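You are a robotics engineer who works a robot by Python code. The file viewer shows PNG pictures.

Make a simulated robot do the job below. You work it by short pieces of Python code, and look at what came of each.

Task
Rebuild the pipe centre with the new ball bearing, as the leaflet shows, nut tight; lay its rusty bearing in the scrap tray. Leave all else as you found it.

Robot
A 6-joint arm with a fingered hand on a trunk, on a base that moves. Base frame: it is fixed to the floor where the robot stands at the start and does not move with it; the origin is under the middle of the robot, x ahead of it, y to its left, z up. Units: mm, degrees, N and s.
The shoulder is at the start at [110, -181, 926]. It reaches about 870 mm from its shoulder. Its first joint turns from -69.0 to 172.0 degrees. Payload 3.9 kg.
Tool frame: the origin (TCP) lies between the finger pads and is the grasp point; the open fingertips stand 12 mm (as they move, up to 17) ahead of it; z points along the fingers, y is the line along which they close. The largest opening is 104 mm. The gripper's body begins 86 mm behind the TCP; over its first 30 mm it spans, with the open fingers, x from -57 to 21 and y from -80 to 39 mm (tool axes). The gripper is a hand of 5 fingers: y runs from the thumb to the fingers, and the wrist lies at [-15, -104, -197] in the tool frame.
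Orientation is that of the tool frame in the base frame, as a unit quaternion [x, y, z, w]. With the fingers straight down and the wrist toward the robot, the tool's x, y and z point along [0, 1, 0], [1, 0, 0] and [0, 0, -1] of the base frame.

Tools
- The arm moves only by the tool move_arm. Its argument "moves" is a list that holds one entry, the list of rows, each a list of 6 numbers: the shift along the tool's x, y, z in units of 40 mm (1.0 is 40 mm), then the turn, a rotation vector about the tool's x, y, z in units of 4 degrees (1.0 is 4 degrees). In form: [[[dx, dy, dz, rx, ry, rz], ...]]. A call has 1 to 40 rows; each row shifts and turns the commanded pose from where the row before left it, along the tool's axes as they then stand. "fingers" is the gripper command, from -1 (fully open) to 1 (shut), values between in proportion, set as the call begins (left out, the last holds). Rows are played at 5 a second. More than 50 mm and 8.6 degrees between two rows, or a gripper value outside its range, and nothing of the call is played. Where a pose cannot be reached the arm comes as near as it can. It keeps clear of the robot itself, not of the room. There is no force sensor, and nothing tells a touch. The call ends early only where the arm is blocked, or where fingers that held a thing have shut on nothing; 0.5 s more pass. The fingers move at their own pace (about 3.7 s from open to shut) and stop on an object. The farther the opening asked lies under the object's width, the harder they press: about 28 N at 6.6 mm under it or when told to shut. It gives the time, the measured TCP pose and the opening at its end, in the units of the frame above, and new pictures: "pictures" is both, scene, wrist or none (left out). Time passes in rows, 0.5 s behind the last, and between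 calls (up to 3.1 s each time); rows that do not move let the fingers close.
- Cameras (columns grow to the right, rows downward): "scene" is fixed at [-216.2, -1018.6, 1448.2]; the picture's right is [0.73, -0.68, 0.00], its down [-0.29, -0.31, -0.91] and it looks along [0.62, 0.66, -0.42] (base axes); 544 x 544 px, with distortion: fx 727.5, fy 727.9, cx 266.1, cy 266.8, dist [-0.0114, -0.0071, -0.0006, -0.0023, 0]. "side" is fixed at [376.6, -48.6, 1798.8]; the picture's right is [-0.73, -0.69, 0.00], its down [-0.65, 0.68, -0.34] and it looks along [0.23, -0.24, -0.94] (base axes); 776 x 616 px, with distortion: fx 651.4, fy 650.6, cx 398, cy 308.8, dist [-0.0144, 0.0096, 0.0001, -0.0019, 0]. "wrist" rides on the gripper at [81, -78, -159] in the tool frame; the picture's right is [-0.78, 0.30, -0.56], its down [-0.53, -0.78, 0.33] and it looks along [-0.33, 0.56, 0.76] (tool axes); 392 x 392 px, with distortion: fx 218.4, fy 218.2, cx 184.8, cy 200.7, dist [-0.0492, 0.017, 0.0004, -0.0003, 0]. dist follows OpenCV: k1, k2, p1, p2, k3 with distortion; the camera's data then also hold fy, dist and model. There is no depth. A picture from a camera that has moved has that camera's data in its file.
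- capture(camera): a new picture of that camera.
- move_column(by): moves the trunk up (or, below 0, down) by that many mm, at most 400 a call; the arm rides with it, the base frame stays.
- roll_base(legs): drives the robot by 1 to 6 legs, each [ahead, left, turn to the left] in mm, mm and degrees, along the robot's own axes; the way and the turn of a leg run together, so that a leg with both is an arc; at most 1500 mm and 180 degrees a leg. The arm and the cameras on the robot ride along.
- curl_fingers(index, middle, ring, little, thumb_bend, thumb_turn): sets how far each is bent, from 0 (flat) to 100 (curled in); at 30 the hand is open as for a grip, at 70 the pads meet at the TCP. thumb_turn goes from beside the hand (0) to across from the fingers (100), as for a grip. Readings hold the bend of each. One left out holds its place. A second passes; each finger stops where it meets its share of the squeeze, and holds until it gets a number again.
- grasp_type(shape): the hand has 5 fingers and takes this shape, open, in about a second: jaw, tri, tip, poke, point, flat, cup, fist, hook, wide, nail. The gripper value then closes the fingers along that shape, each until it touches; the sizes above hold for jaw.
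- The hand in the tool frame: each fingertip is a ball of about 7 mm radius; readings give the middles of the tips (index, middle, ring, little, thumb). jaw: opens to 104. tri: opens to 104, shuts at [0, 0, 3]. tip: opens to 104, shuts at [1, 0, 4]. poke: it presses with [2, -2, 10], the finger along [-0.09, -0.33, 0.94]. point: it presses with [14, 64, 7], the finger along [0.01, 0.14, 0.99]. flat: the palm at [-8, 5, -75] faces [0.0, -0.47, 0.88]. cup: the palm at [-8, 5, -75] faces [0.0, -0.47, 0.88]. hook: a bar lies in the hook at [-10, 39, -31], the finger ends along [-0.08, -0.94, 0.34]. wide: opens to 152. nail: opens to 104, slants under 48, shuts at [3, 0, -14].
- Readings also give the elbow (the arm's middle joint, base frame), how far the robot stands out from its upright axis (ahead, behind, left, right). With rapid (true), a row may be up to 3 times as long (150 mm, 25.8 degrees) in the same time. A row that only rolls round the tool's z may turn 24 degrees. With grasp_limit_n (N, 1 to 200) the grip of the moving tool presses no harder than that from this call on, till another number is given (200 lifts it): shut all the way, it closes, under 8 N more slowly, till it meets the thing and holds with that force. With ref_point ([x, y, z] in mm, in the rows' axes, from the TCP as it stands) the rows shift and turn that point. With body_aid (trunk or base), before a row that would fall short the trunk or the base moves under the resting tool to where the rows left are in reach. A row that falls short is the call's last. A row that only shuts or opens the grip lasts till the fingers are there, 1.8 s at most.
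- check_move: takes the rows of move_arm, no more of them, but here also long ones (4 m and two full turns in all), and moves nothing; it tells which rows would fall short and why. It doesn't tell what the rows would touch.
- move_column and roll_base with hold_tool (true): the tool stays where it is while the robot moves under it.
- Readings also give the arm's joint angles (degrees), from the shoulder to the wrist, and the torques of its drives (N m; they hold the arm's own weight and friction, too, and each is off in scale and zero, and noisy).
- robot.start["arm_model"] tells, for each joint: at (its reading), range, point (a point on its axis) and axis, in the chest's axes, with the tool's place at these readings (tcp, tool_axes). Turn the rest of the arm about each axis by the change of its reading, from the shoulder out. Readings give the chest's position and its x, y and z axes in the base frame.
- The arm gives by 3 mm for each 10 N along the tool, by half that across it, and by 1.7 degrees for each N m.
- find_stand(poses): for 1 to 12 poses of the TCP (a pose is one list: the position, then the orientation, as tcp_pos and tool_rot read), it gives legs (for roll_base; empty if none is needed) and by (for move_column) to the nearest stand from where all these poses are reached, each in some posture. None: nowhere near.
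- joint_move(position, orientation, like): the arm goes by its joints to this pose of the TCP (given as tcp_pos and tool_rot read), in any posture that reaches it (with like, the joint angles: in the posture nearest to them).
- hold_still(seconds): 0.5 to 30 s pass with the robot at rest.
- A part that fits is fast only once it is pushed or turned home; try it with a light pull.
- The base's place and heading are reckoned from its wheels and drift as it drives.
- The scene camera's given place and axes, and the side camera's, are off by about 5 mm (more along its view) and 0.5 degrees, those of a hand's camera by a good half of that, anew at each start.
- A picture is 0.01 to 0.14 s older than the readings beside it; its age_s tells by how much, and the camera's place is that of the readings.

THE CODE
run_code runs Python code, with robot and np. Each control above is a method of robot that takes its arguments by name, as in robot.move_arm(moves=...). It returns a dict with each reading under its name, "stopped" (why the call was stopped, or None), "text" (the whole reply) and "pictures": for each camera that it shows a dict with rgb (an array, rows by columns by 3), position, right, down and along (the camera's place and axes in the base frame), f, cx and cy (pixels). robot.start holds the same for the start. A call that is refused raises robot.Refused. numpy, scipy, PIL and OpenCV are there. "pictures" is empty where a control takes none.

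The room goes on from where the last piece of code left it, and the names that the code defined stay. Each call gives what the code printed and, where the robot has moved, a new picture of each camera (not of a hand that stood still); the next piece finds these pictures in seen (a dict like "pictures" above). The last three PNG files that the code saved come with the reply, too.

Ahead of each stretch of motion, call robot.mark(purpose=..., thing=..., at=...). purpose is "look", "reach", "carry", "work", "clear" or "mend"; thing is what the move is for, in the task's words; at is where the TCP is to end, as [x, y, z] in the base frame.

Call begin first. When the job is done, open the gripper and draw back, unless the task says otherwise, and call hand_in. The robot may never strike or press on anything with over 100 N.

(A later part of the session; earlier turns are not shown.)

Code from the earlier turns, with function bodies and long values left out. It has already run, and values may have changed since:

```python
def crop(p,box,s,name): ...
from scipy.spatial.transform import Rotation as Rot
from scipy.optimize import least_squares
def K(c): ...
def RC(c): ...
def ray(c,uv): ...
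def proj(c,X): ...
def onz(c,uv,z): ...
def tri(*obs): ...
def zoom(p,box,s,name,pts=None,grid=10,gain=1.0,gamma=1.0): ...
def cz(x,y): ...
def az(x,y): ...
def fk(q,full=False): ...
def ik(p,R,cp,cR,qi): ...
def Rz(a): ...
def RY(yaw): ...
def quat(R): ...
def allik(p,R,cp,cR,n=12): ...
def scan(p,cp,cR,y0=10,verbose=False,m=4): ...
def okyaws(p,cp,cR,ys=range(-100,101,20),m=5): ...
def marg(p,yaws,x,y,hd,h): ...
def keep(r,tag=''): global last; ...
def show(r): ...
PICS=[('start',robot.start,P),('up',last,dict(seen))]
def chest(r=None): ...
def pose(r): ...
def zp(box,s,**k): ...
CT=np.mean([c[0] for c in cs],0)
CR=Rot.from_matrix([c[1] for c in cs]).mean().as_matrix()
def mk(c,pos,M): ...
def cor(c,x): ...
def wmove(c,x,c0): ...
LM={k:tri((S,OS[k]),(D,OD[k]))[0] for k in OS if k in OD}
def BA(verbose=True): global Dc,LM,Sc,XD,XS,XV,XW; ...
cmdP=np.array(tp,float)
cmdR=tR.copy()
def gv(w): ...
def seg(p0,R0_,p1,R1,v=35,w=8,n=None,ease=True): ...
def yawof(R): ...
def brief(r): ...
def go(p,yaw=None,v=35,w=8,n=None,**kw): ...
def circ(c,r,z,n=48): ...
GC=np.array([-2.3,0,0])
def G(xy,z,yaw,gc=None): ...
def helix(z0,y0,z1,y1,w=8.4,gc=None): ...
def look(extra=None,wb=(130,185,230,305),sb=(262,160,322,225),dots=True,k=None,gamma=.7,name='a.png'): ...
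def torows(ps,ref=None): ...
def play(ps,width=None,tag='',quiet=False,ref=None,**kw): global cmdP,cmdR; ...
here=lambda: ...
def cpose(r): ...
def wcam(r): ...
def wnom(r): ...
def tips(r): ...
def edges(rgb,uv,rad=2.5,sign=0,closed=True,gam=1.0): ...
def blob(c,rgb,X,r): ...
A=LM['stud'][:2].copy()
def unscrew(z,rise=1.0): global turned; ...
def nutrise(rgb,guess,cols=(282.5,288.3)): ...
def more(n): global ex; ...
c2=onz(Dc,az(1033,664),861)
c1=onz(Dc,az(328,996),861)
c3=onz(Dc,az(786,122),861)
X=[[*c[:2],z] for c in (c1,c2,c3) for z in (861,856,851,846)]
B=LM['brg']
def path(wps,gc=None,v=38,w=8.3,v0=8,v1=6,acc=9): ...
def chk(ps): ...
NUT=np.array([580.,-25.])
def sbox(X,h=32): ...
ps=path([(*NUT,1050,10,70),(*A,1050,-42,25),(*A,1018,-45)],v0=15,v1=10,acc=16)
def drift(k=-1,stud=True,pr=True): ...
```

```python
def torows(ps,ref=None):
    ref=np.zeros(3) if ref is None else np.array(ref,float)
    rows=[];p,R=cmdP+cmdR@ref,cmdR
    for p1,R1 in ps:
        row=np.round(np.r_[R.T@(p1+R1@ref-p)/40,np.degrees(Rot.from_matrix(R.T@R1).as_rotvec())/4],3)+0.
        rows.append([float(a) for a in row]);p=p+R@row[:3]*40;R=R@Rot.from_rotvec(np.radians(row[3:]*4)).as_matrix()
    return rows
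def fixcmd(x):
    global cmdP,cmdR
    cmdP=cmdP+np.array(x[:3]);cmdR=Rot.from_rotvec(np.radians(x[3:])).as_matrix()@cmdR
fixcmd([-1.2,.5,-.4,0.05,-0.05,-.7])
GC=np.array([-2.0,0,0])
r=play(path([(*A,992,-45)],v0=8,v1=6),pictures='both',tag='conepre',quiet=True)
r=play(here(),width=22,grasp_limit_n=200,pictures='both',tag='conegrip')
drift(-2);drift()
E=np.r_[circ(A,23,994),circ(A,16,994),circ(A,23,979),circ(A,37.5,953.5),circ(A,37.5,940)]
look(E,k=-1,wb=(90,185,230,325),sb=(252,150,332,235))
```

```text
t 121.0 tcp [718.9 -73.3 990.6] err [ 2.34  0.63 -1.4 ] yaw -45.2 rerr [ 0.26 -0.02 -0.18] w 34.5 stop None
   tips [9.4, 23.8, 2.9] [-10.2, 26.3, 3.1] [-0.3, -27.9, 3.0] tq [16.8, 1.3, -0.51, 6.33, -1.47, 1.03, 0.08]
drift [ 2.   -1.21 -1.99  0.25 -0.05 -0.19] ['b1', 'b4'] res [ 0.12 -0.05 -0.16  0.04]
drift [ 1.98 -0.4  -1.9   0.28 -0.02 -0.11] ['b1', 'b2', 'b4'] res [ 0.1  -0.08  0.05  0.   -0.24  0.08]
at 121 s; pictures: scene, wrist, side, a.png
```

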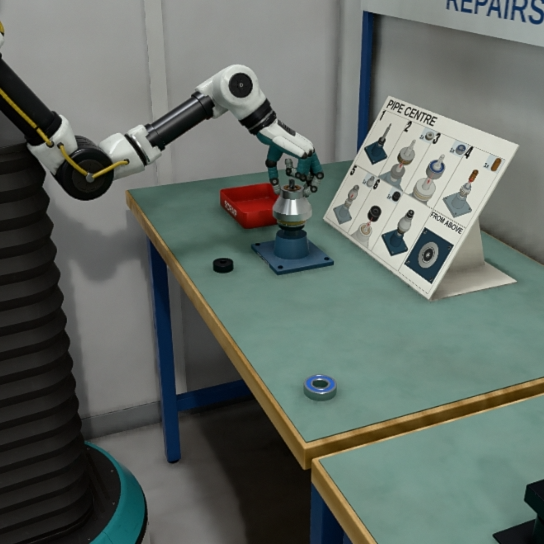

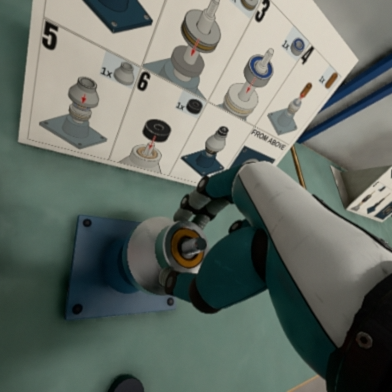

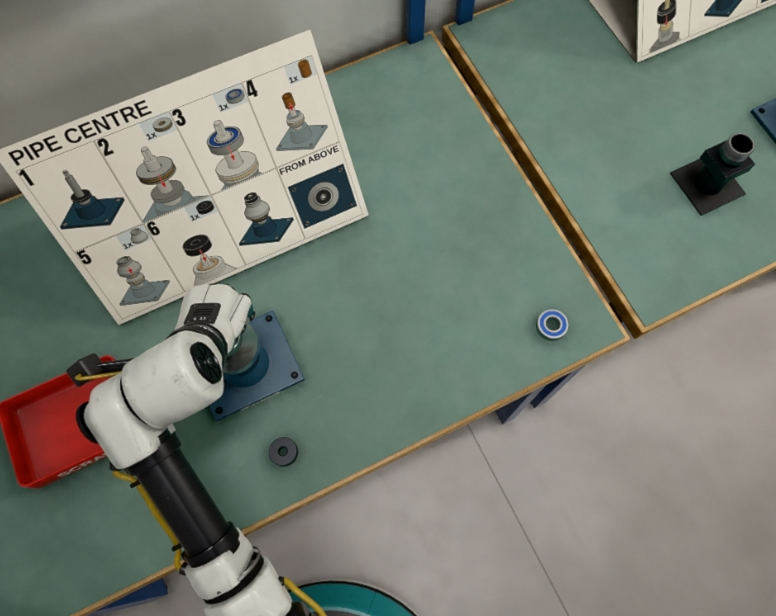

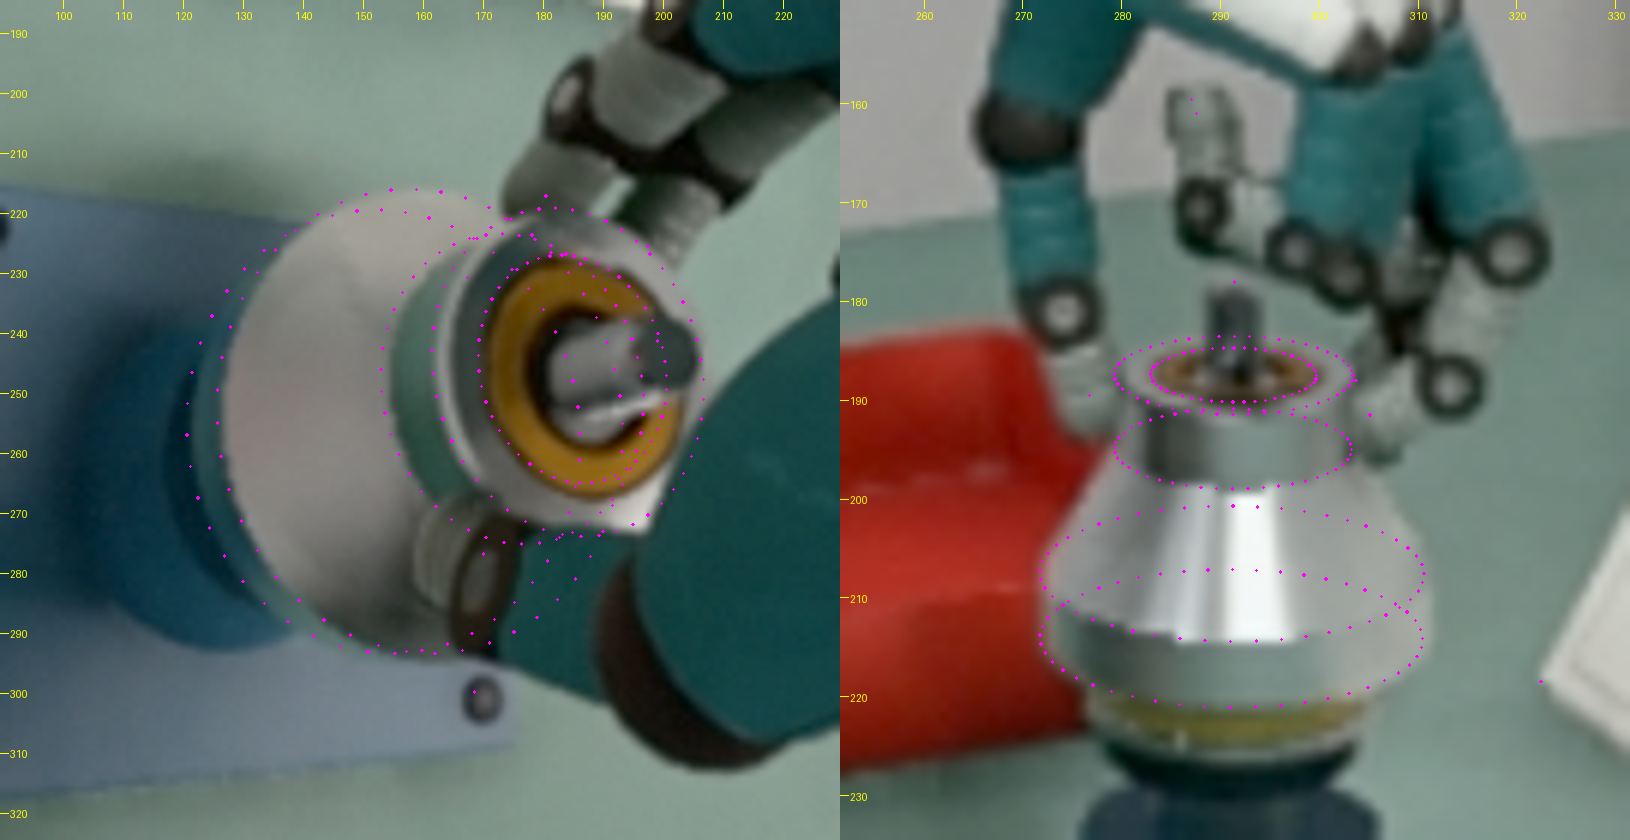

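```python
def snap(tag=''):
    r=robot.capture(camera='wrist');r2=robot.capture(camera='scene')
    rr=dict(last);rr.update({k:v for k,v in r.items() if k!='pictures'});rr['cmd']=(cmdP.copy(),cmdR.copy())
    PICS.append((tag,rr,{'wrist':r['pictures']['wrist'],'scene':r2['pictures']['scene']}));return rr
rr=snap('conegrip2');print(rr['text'][:300])
drift()
for t,r,pp in PICS[-14:]:
    p,R=cpose(r);cam=pp['wrist'];tc=np.array(cam['position'])-RC(cam).T@CR@CT
    print(t,pose(r)[0]-p,tc-p,r['chest position'])
look(E,k=-3,wb=(90,185,230,325),sb=(252,150,332,235))
look(E,k=-1,wb=(90,185,230,325),sb=(252,150,332,235),name='b.png')
```

```text
taken
drift [ 1.84 -0.45 -1.49  0.33 -0.07 -0.11] ['b1', 'b2', 'b4', 'stud'] res [ 0.08 -0.11 -0.08 -0.07 -0.28  0.14  0.09  0.03]
end1180 [-0.2  -0.43  0.74] [-0.84  0.59  1.55] [210.2, 331.4, 1342.4]
open1180 [0.   1.57 0.16] [1.72 1.97 0.73] [212.0, 333.3, 1341.9]
end1380 [-0.2   0.67 -0.74] [-0.88  0.3   0.07] [209.3, 332.6, 1342.0]
open1380 [ 0.3  -0.23 -0.21] [ 1.8  -1.48 -0.16] [212.8, 333.3, 1341.9]
end1580 [-0.8   0.57 -1.51] [-0.64  0.37 -0.85] [210.3, 332.2, 1341.5]
open1580 [-0.2   0.37  0.32] [0.65 0.36 0.43] [211.2, 331.5, 1341.3]
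end1780 [ 0.7   0.87 -0.78] [ 0.43  1.37 -0.85] [210.8, 330.4, 1341.6]
nutlift [-0.71 -0.01 -0.98] [-0.55  0.75 -1.87] [211.0, 330.3, 1341.6]
nutdown [ 0.05  1.71 -1.6 ] [ 1.85  2.7  -1.71] [209.2, 333.4, 1340.8]
nutrel [ 1.05  1.71 -1.3 ] [ 1.93  2.78 -1.16] [209.1, 333.5, 1340.8]
conehover [-0.97  1.72 -1.1 ] [-0.39  2.61 -1.39] [209.3, 332.8, 1342.0]
conepre [ 1.94 -1.47 -0.7 ] [ 2.93  1.38 -2.41] [209.6, 332.8, 1342.0]
conegrip [ 2.34  0.63 -1.4 ] [ 2.05  0.88 -1.75] [209.5, 333.3, 1342.0]
conegrip2 [ 2.34  0.63 -1.4 ] [ 2.05  0.88 -1.75] [209.5, 333.3, 1342.0]
at 121 s; pictures: a.png, b.png
```

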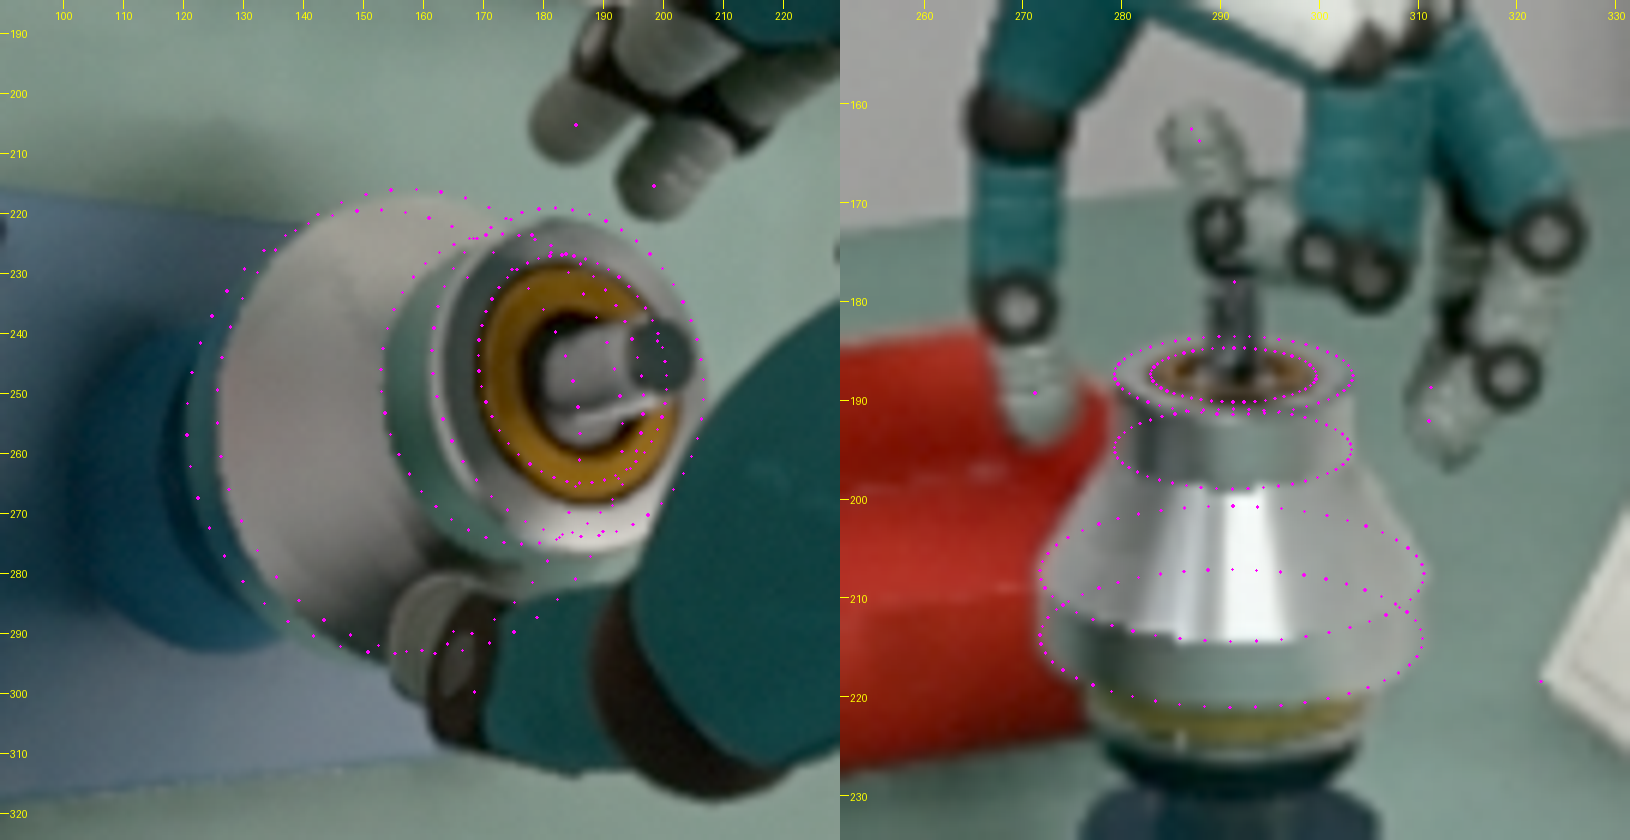

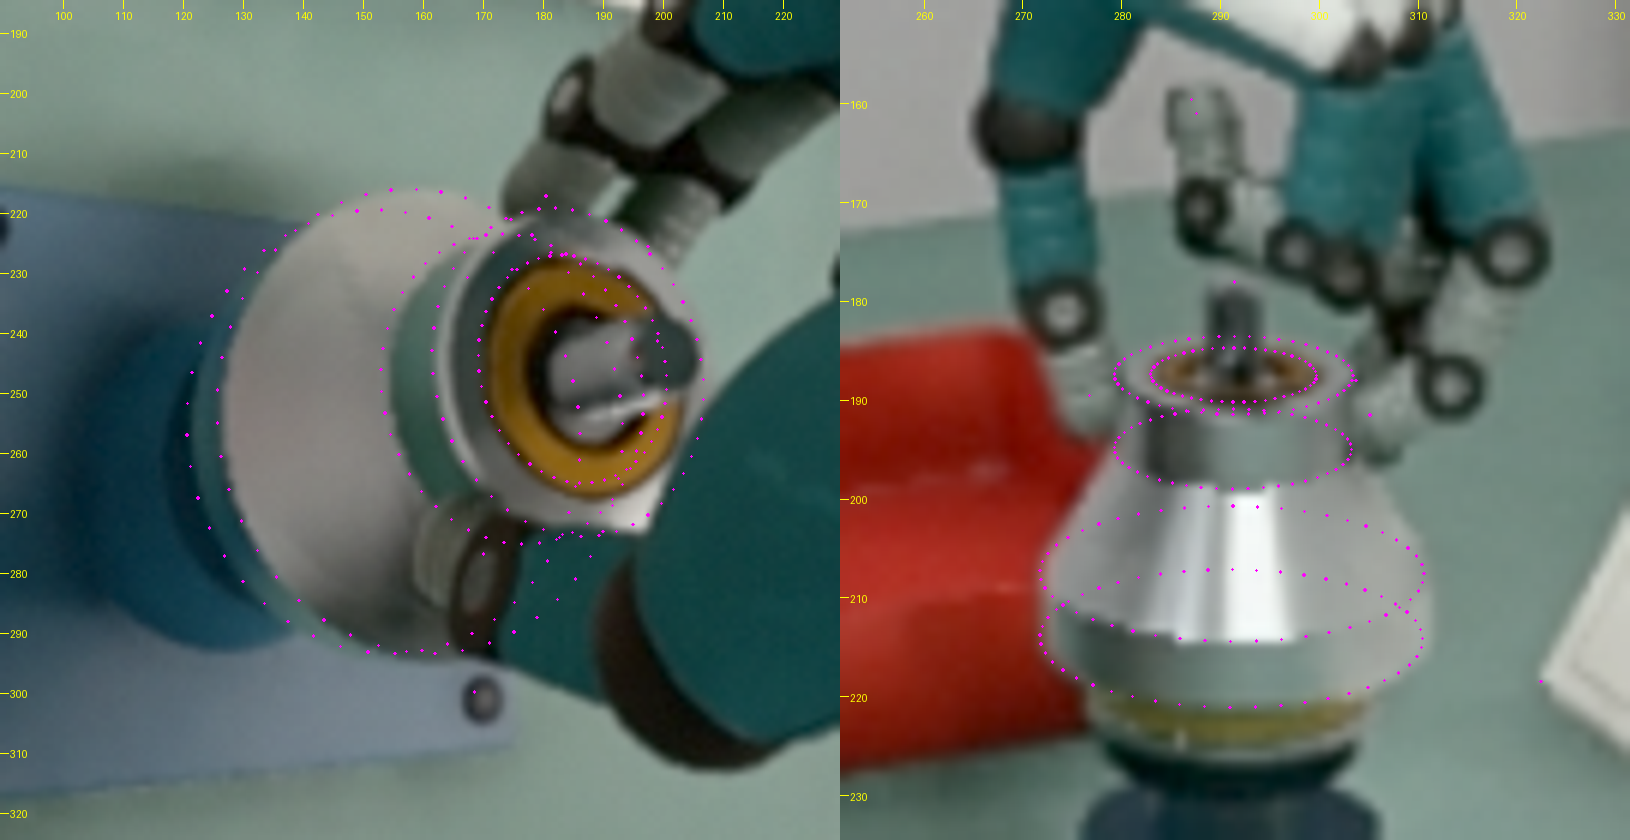

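```python
fixcmd([1.8,-.7,-1.5,0.15,0,-.1])
GC=np.array([-2.5,-.4,0])
CONE=np.array([625.,-245.])
robot.mark(purpose='carry',thing='cone of the pipe centre',at=[*CONE.tolist(),901])
ps=path([(*A,1078,-45)],v=14,v0=2,v1=6,acc=4);assert chk(ps)
r=play(ps,pictures='both',tag='coneup')
dz=np.array([0,0,1078-990.5])
look(E+dz,k=-1,wb=(90,185,230,325),sb=(242,120,342,245))
```

```text
rows 10 min [ 29.  -3.   0.  87. -20. -95.  23.] max [ 36.  -3.   0.  93. -20. -83.  27.] err 0.0
t 123.8 tcp [ 719.2  -73.6 1077. ] err [ 2.    0.26 -1.  ] yaw -45.2 rerr [-0.3   0.12 -0.23] w 33.0 stop None
   tips [8.8, 22.9, 3.9] [-8.5, 26.3, 4.2] [-0.3, -27.9, 3.0] tq [20.41, -0.17, -0.35, 7.96, -1.54, 1.56, 0.12]
at 124 s; pictures: scene, wrist, side, a.png
```

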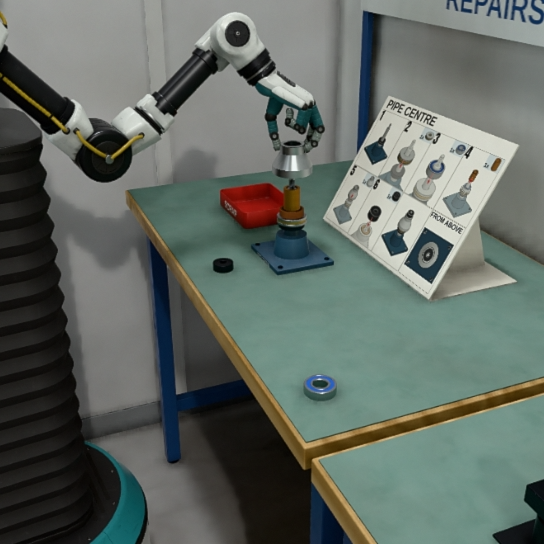

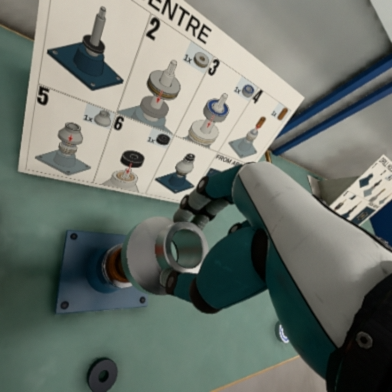

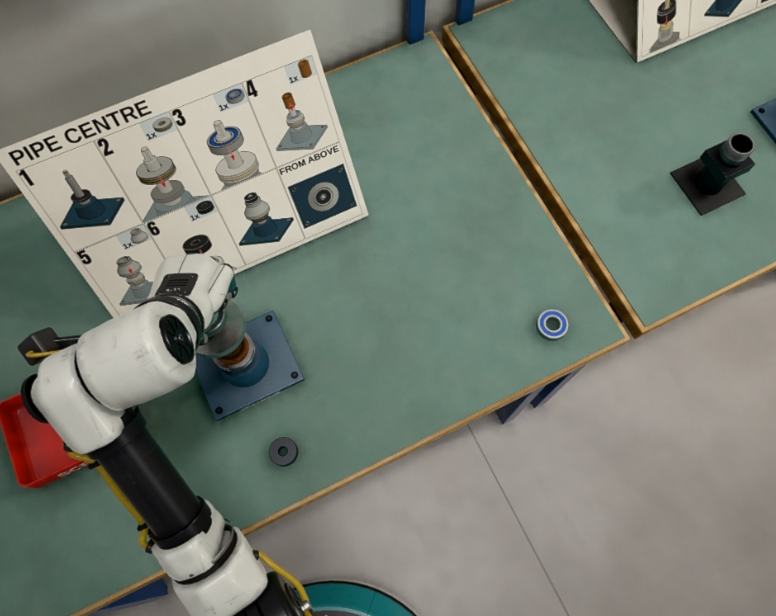

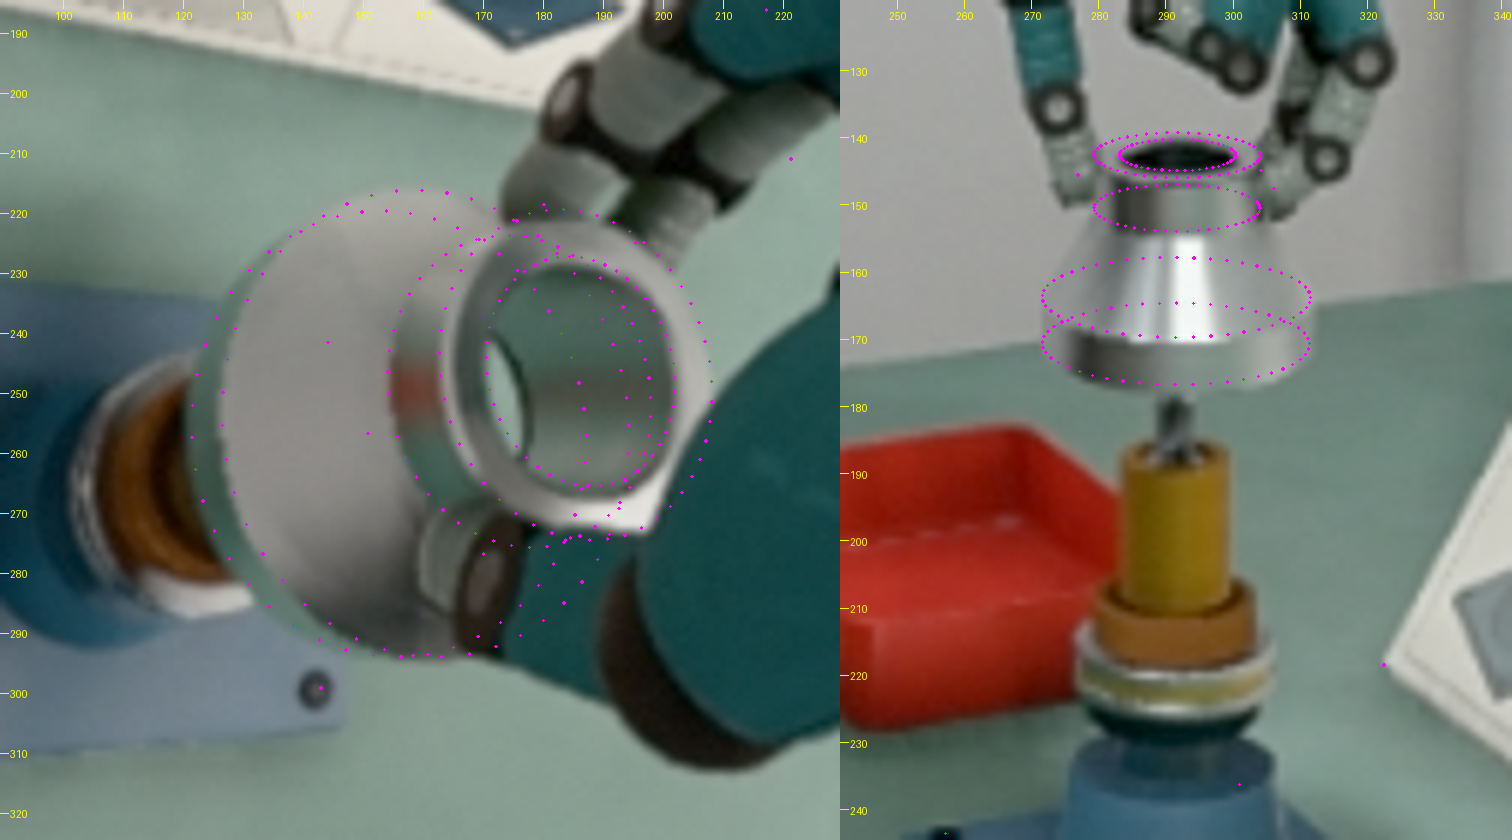

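```python
snap('coneup2');drift(stud=False)
ps=path([(*(A+(CONE-A)*.5),1082,-45,40),(*CONE,1040,-45,70),(*CONE,900,-45)],v=32,v0=6,v1=2.5,acc=8);assert chk(ps)
r=play(ps)
snap('conedown')
def coneE(c,zb): return np.r_[circ(c,23,zb+54),circ(c,16,zb+54),circ(c,23,zb+39),circ(c,37.5,zb+13.5),circ(c,37.5,zb)]
look(coneE(CONE,850.3),k=-1,wb=(90,185,230,325),sb=sbox([*CONE,885],42))
look(np.r_[circ(A,15.3,994),circ(A,15.3,950),circ(A,23.5,950),circ(A,23.5,936),circ(A,28,936)],k=-1,sb=(252,165,332,245),name='b.png')
```

```text
drift [ 0.39 -0.85 -0.47 -0.26  0.14 -0.15] ['b1', 'b2', 'b4'] res [ 0.13  0.    0.05 -0.08 -0.27  0.07]
rows 17 min [ 18.  -2.   0.  79. -19. -98.  22.] max [ 36.  28.   0.  98.  11. -65.  28.] err 0.0
t 127.5 tcp [ 628.1 -243.2  902.4] err [1.05 0.32 2.4 ] yaw -45.2 rerr [-0.3   0.12 -0.23] w 32.7 stop None
   tips [9.0, 23.7, 2.4] [-8.5, 26.3, 4.2] [-0.8, -28.4, 2.5] tq [15.23, 9.1, -0.48, 8.68, -1.69, 1.28, 0.15]
at 128 s; pictures: scene, wrist, side, a.png, b.png
```

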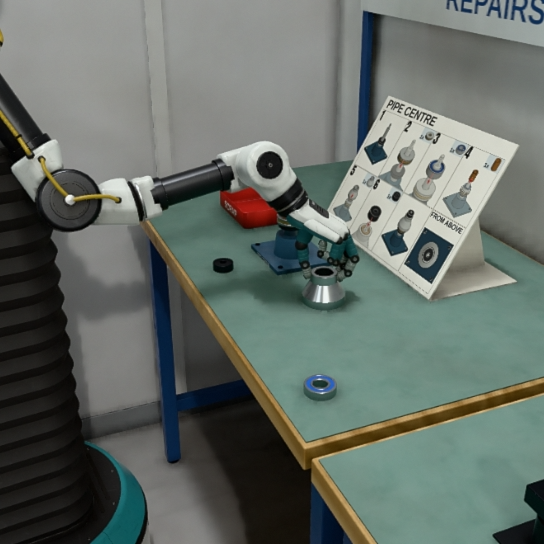

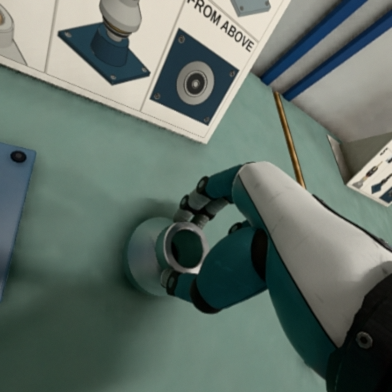

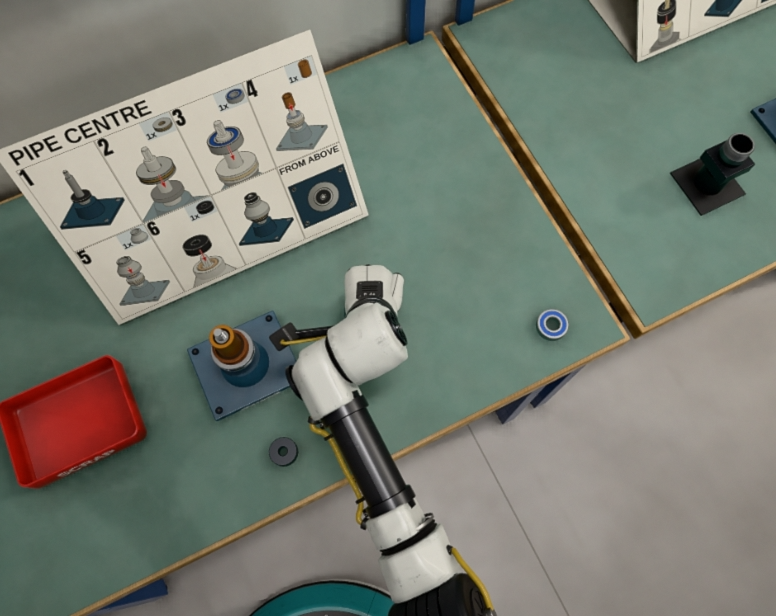

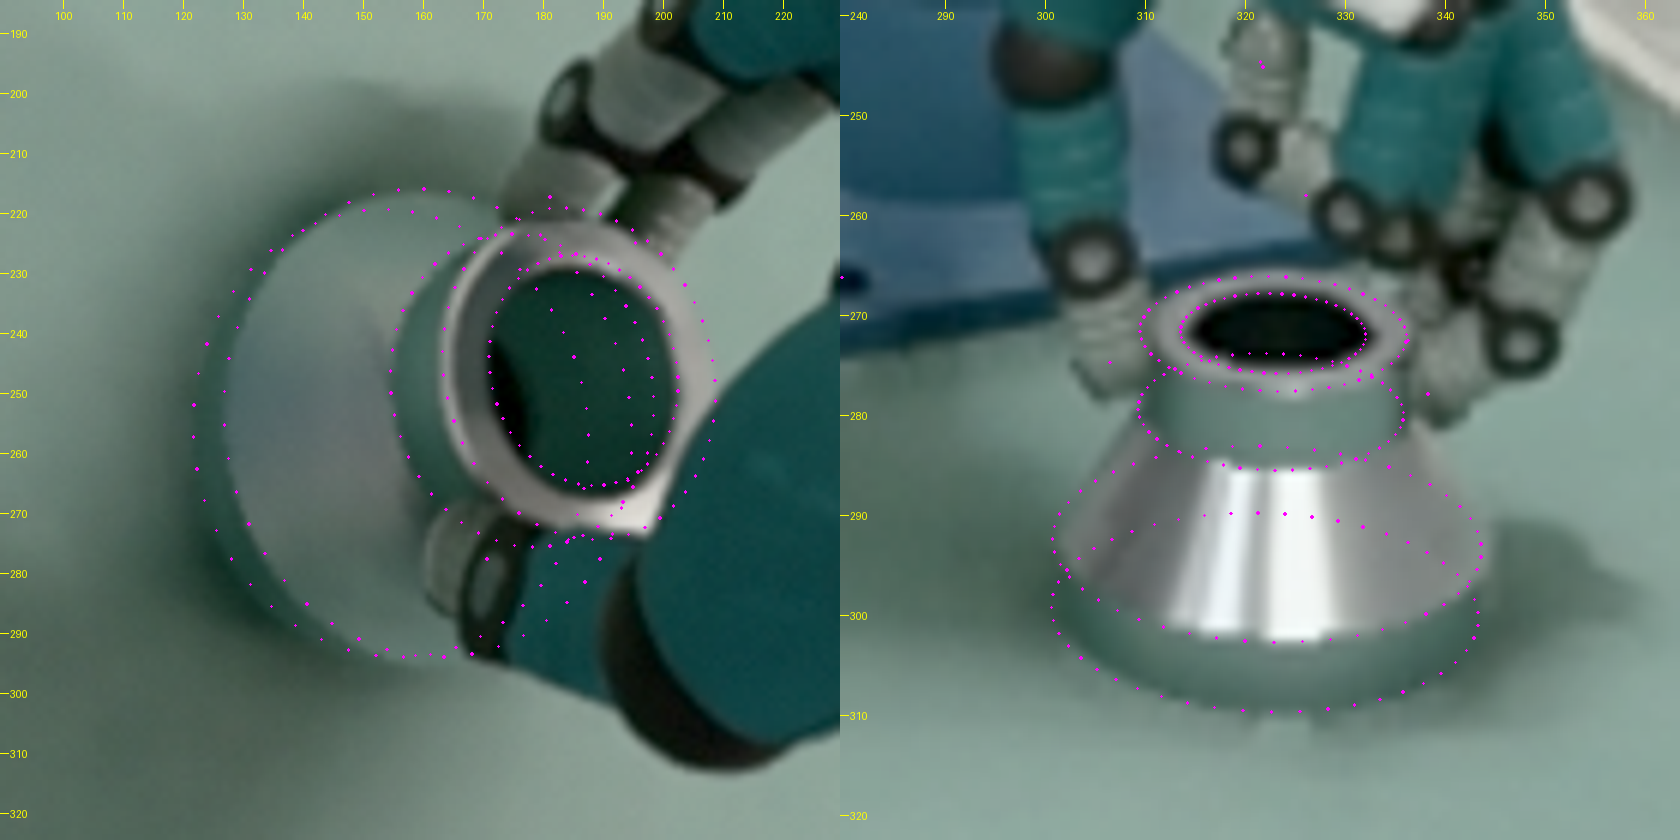

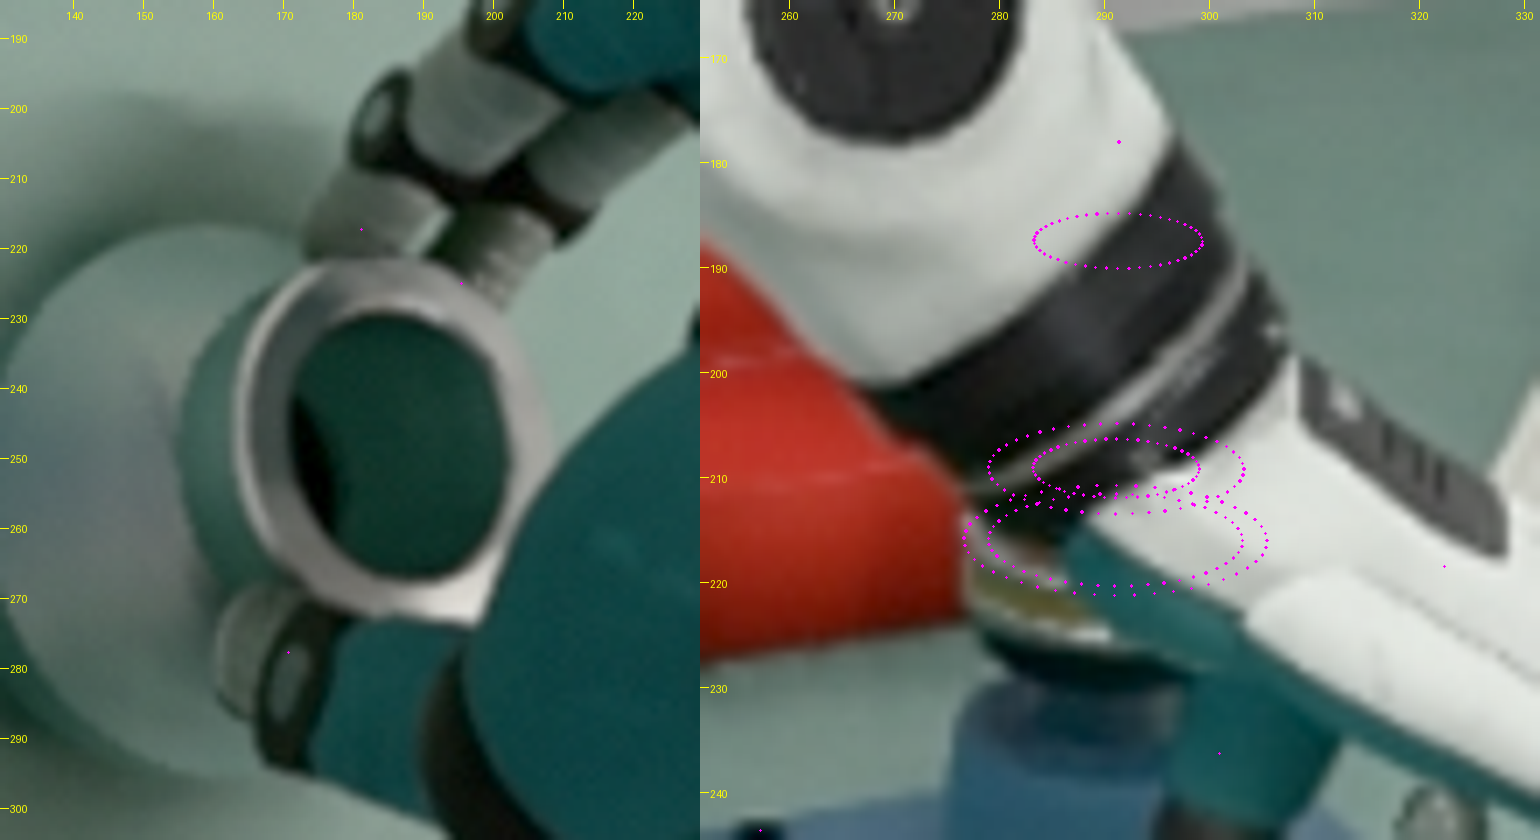

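```python
robot.mark(purpose='clear',thing='cone of the pipe centre',at=[*CONE.tolist(),940])
r=play(here(),width=60,pictures='both',tag='conerel')
robot.mark(purpose='reach',thing='bronze sleeve of the pipe centre',at=[*A.tolist(),989])
GC=np.array([-2.0,-.5,0])
ps=path([(*CONE,1052,-45,80),(*A,1052,-45,28),(*A,1012,-45)],v0=14,v1=5,acc=12);assert chk(ps)
r=play(ps,width=56)
snap('slvhover');x,c=drift()
SE=np.r_[circ(A,15.3,994),circ(A,10.7,994),circ(A,15.3,950),circ(A,23.5,950),circ(A,23.5,936),circ(A,28,936)]
look(SE,k=-1,wb=(110,195,220,305),sb=(252,165,332,245))
look(coneE(CONE,850.3),k=-2,wb=(90,185,230,325),sb=sbox([*CONE,885],42),name='b.png')
```

```text
t 128.8 tcp [ 626.6 -243.5  900.4] err [-0.45  0.02  0.4 ] yaw -45.2 rerr [-0.3   0.12 -0.23] w 61.1 stop None
   tips [8.4, 37.1, 4.6] [-9.4, 38.4, 3.8] [0.2, -38.9, 2.6] tq [12.56, 7.17, -0.45, 6.04, -1.12, 0.66, 0.07]
rows 13 min [ 19.  -3.   0.  81. -21. -93.  24.] max [ 33.  28.   0.  96.  10. -68.  28.] err 0.0
t 131.8 tcp [ 718.3  -73.5 1011.8] err [ 1.39  0.79 -0.2 ] yaw -45.2 rerr [-0.3   0.12 -0.23] w 55.7 stop None
   tips [8.9, 35.5, 3.9] [-9.4, 35.1, 4.2] [1.0, -35.8, 2.5] tq [15.36, -0.13, -0.46, 5.98, -1.06, 0.76, 0.08]
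drift [ 0.4  -0.11 -0.52 -0.15  0.11 -0.2 ] ['b1', 'b2', 'b3', 'b4', 'stud'] res [ 0.12 -0.06 -0.53 -0.04  0.04  0.28 -0.27  0.04  0.14 -0.06]
at 132 s; pictures: scene, wrist, side, a.png, b.png
```

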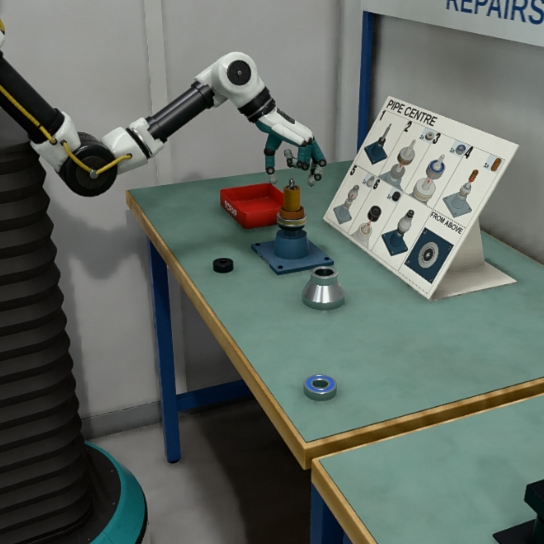

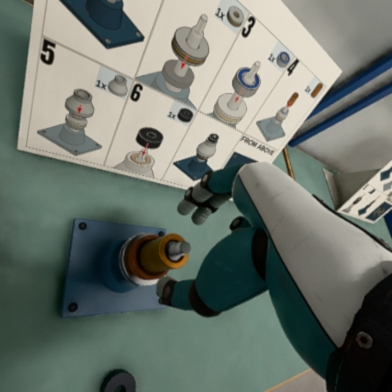

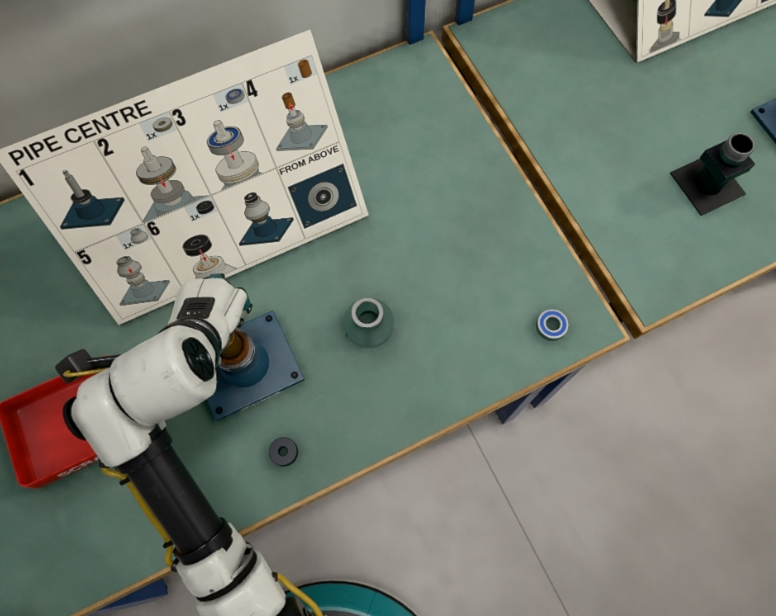

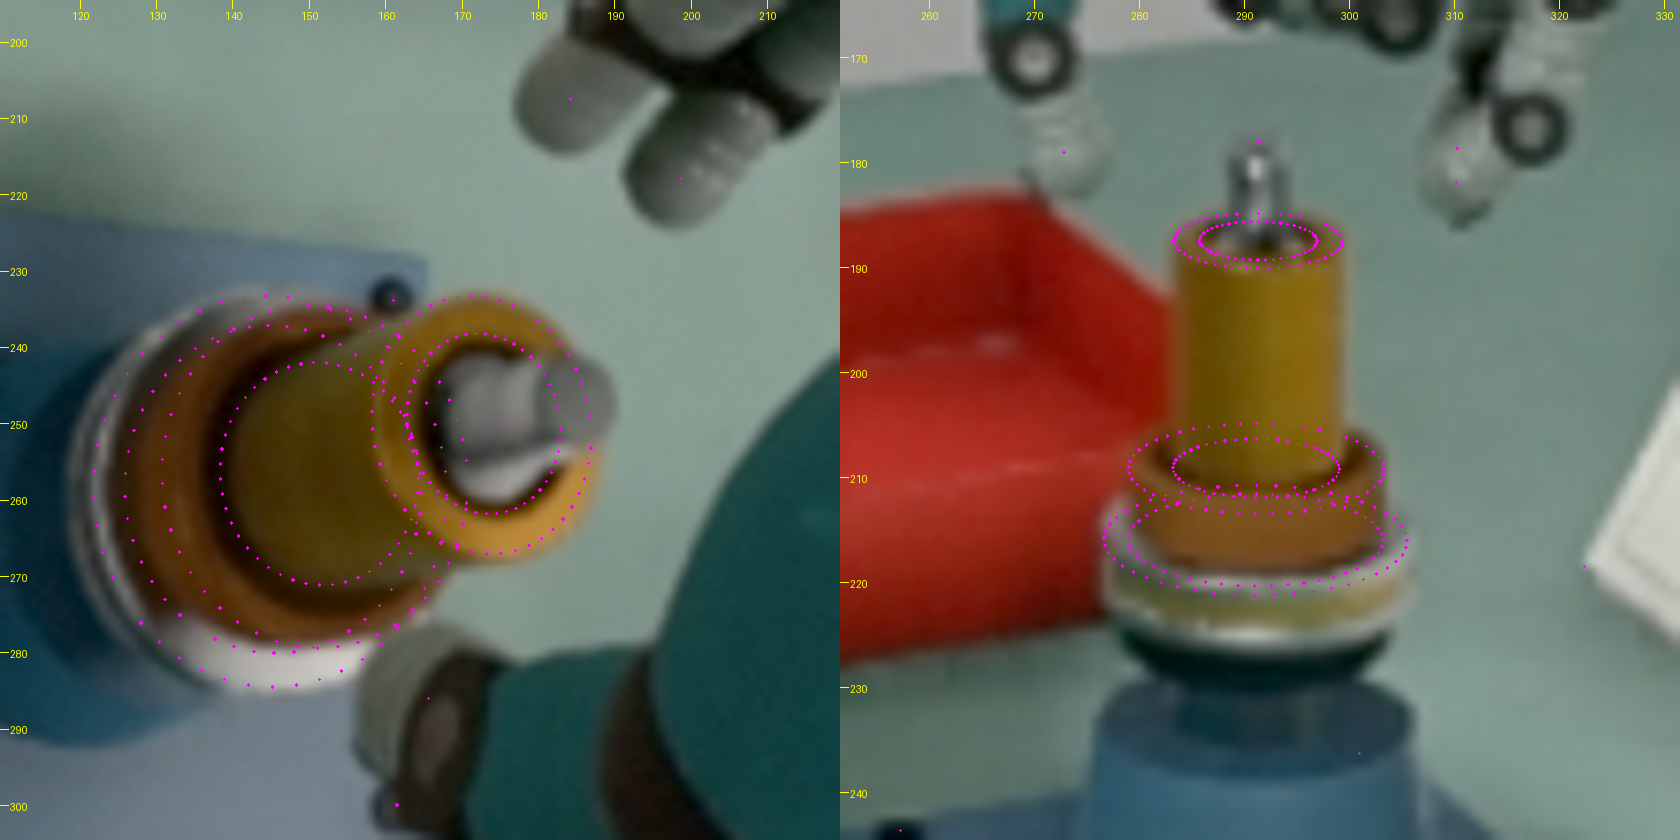

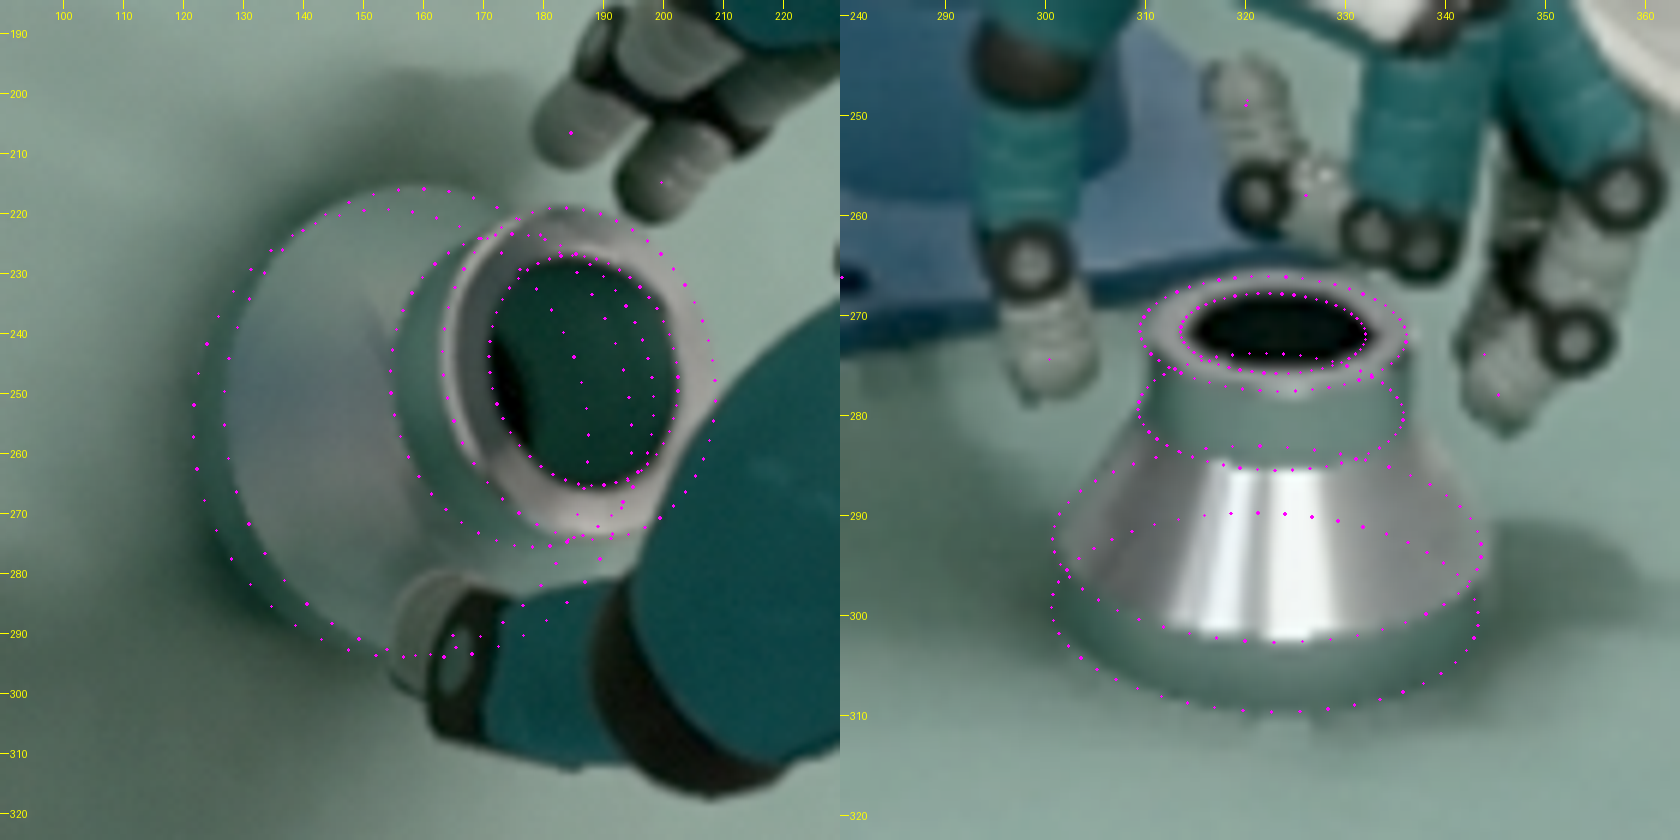

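```python
fixcmd([.4,-.2,-.4,-.1,.05,-.15])
GC=np.array([-2.0,-.8,0])
r=play(path([(*A,989,-45)],v0=8,v1=5),width=46,quiet=True)
r=play(here(),width=12,grasp_limit_n=12,pictures='both',tag='slvgrip');drift()
SLV=np.array([548.,-135.])
robot.mark(purpose='carry',thing='bronze sleeve of the pipe centre',at=[*SLV.tolist(),887])
ps=path([(*A,1062,-45)],v=14,v0=2,v1=5,acc=4)
r=play(ps)
snap('slvup');drift()
def slvE(c,zb): return np.r_[circ(c,15.6,zb+42),circ(c,10.7,zb+42),circ(c,15.6,zb)]
look(slvE(A,952),k=-2,wb=(110,195,220,305),sb=(252,165,332,245))
look(np.r_[slvE(A,952+73),circ(A,23.5,952),circ(A,23.5,938.5),circ(A,10,990),circ(A,10,952)],k=-1,wb=(100,195,220,305),sb=(242,130,342,230),name='b.png')
```

```text
t 134.2 tcp [718.8 -74.8 989.7] err [ 1.67 -0.3   0.7 ] yaw -45.1 rerr [ 0.11  0.04 -0.08] w 23.3 stop None
   tips [8.6, 14.5, 3.9] [-7.6, 17.6, 3.7] [0.7, -22.3, 2.9] tq [16.38, 0.88, -0.45, 6.42, -1.38, 1.04, 0.07]
drift [ 1.6  -0.69  1.24  0.21  0.01  0.04] ['b1', 'b2', 'b3', 'b4', 'stud'] res [ 0.03 -0.06  0.02 -0.2  -0.03  0.34 -0.43  0.15  0.12 -0.06]
t 136.6 tcp [ 717.4  -72.4 1064.9] err [0.27 2.1  2.9 ] yaw -45.1 rerr [ 0.    0.   -0.08] w 21.9 stop None
   tips [8.6, 14.5, 3.9] [-8.6, 18.9, 4.5] [-1.0, -22.2, 3.8] tq [17.16, -0.19, -0.36, 5.93, -1.07, 0.79, 0.06]
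drift [ 0.08  1.26  1.56 -0.02 -0.05  0.11] ['b1', 'b2', 'b3', 'b4'] res [ 0.06  0.05  0.12 -0.08 -0.01  0.01 -0.26 -0.  ]
at 137 s; pictures: scene, wrist, side, a.png, b.png
```

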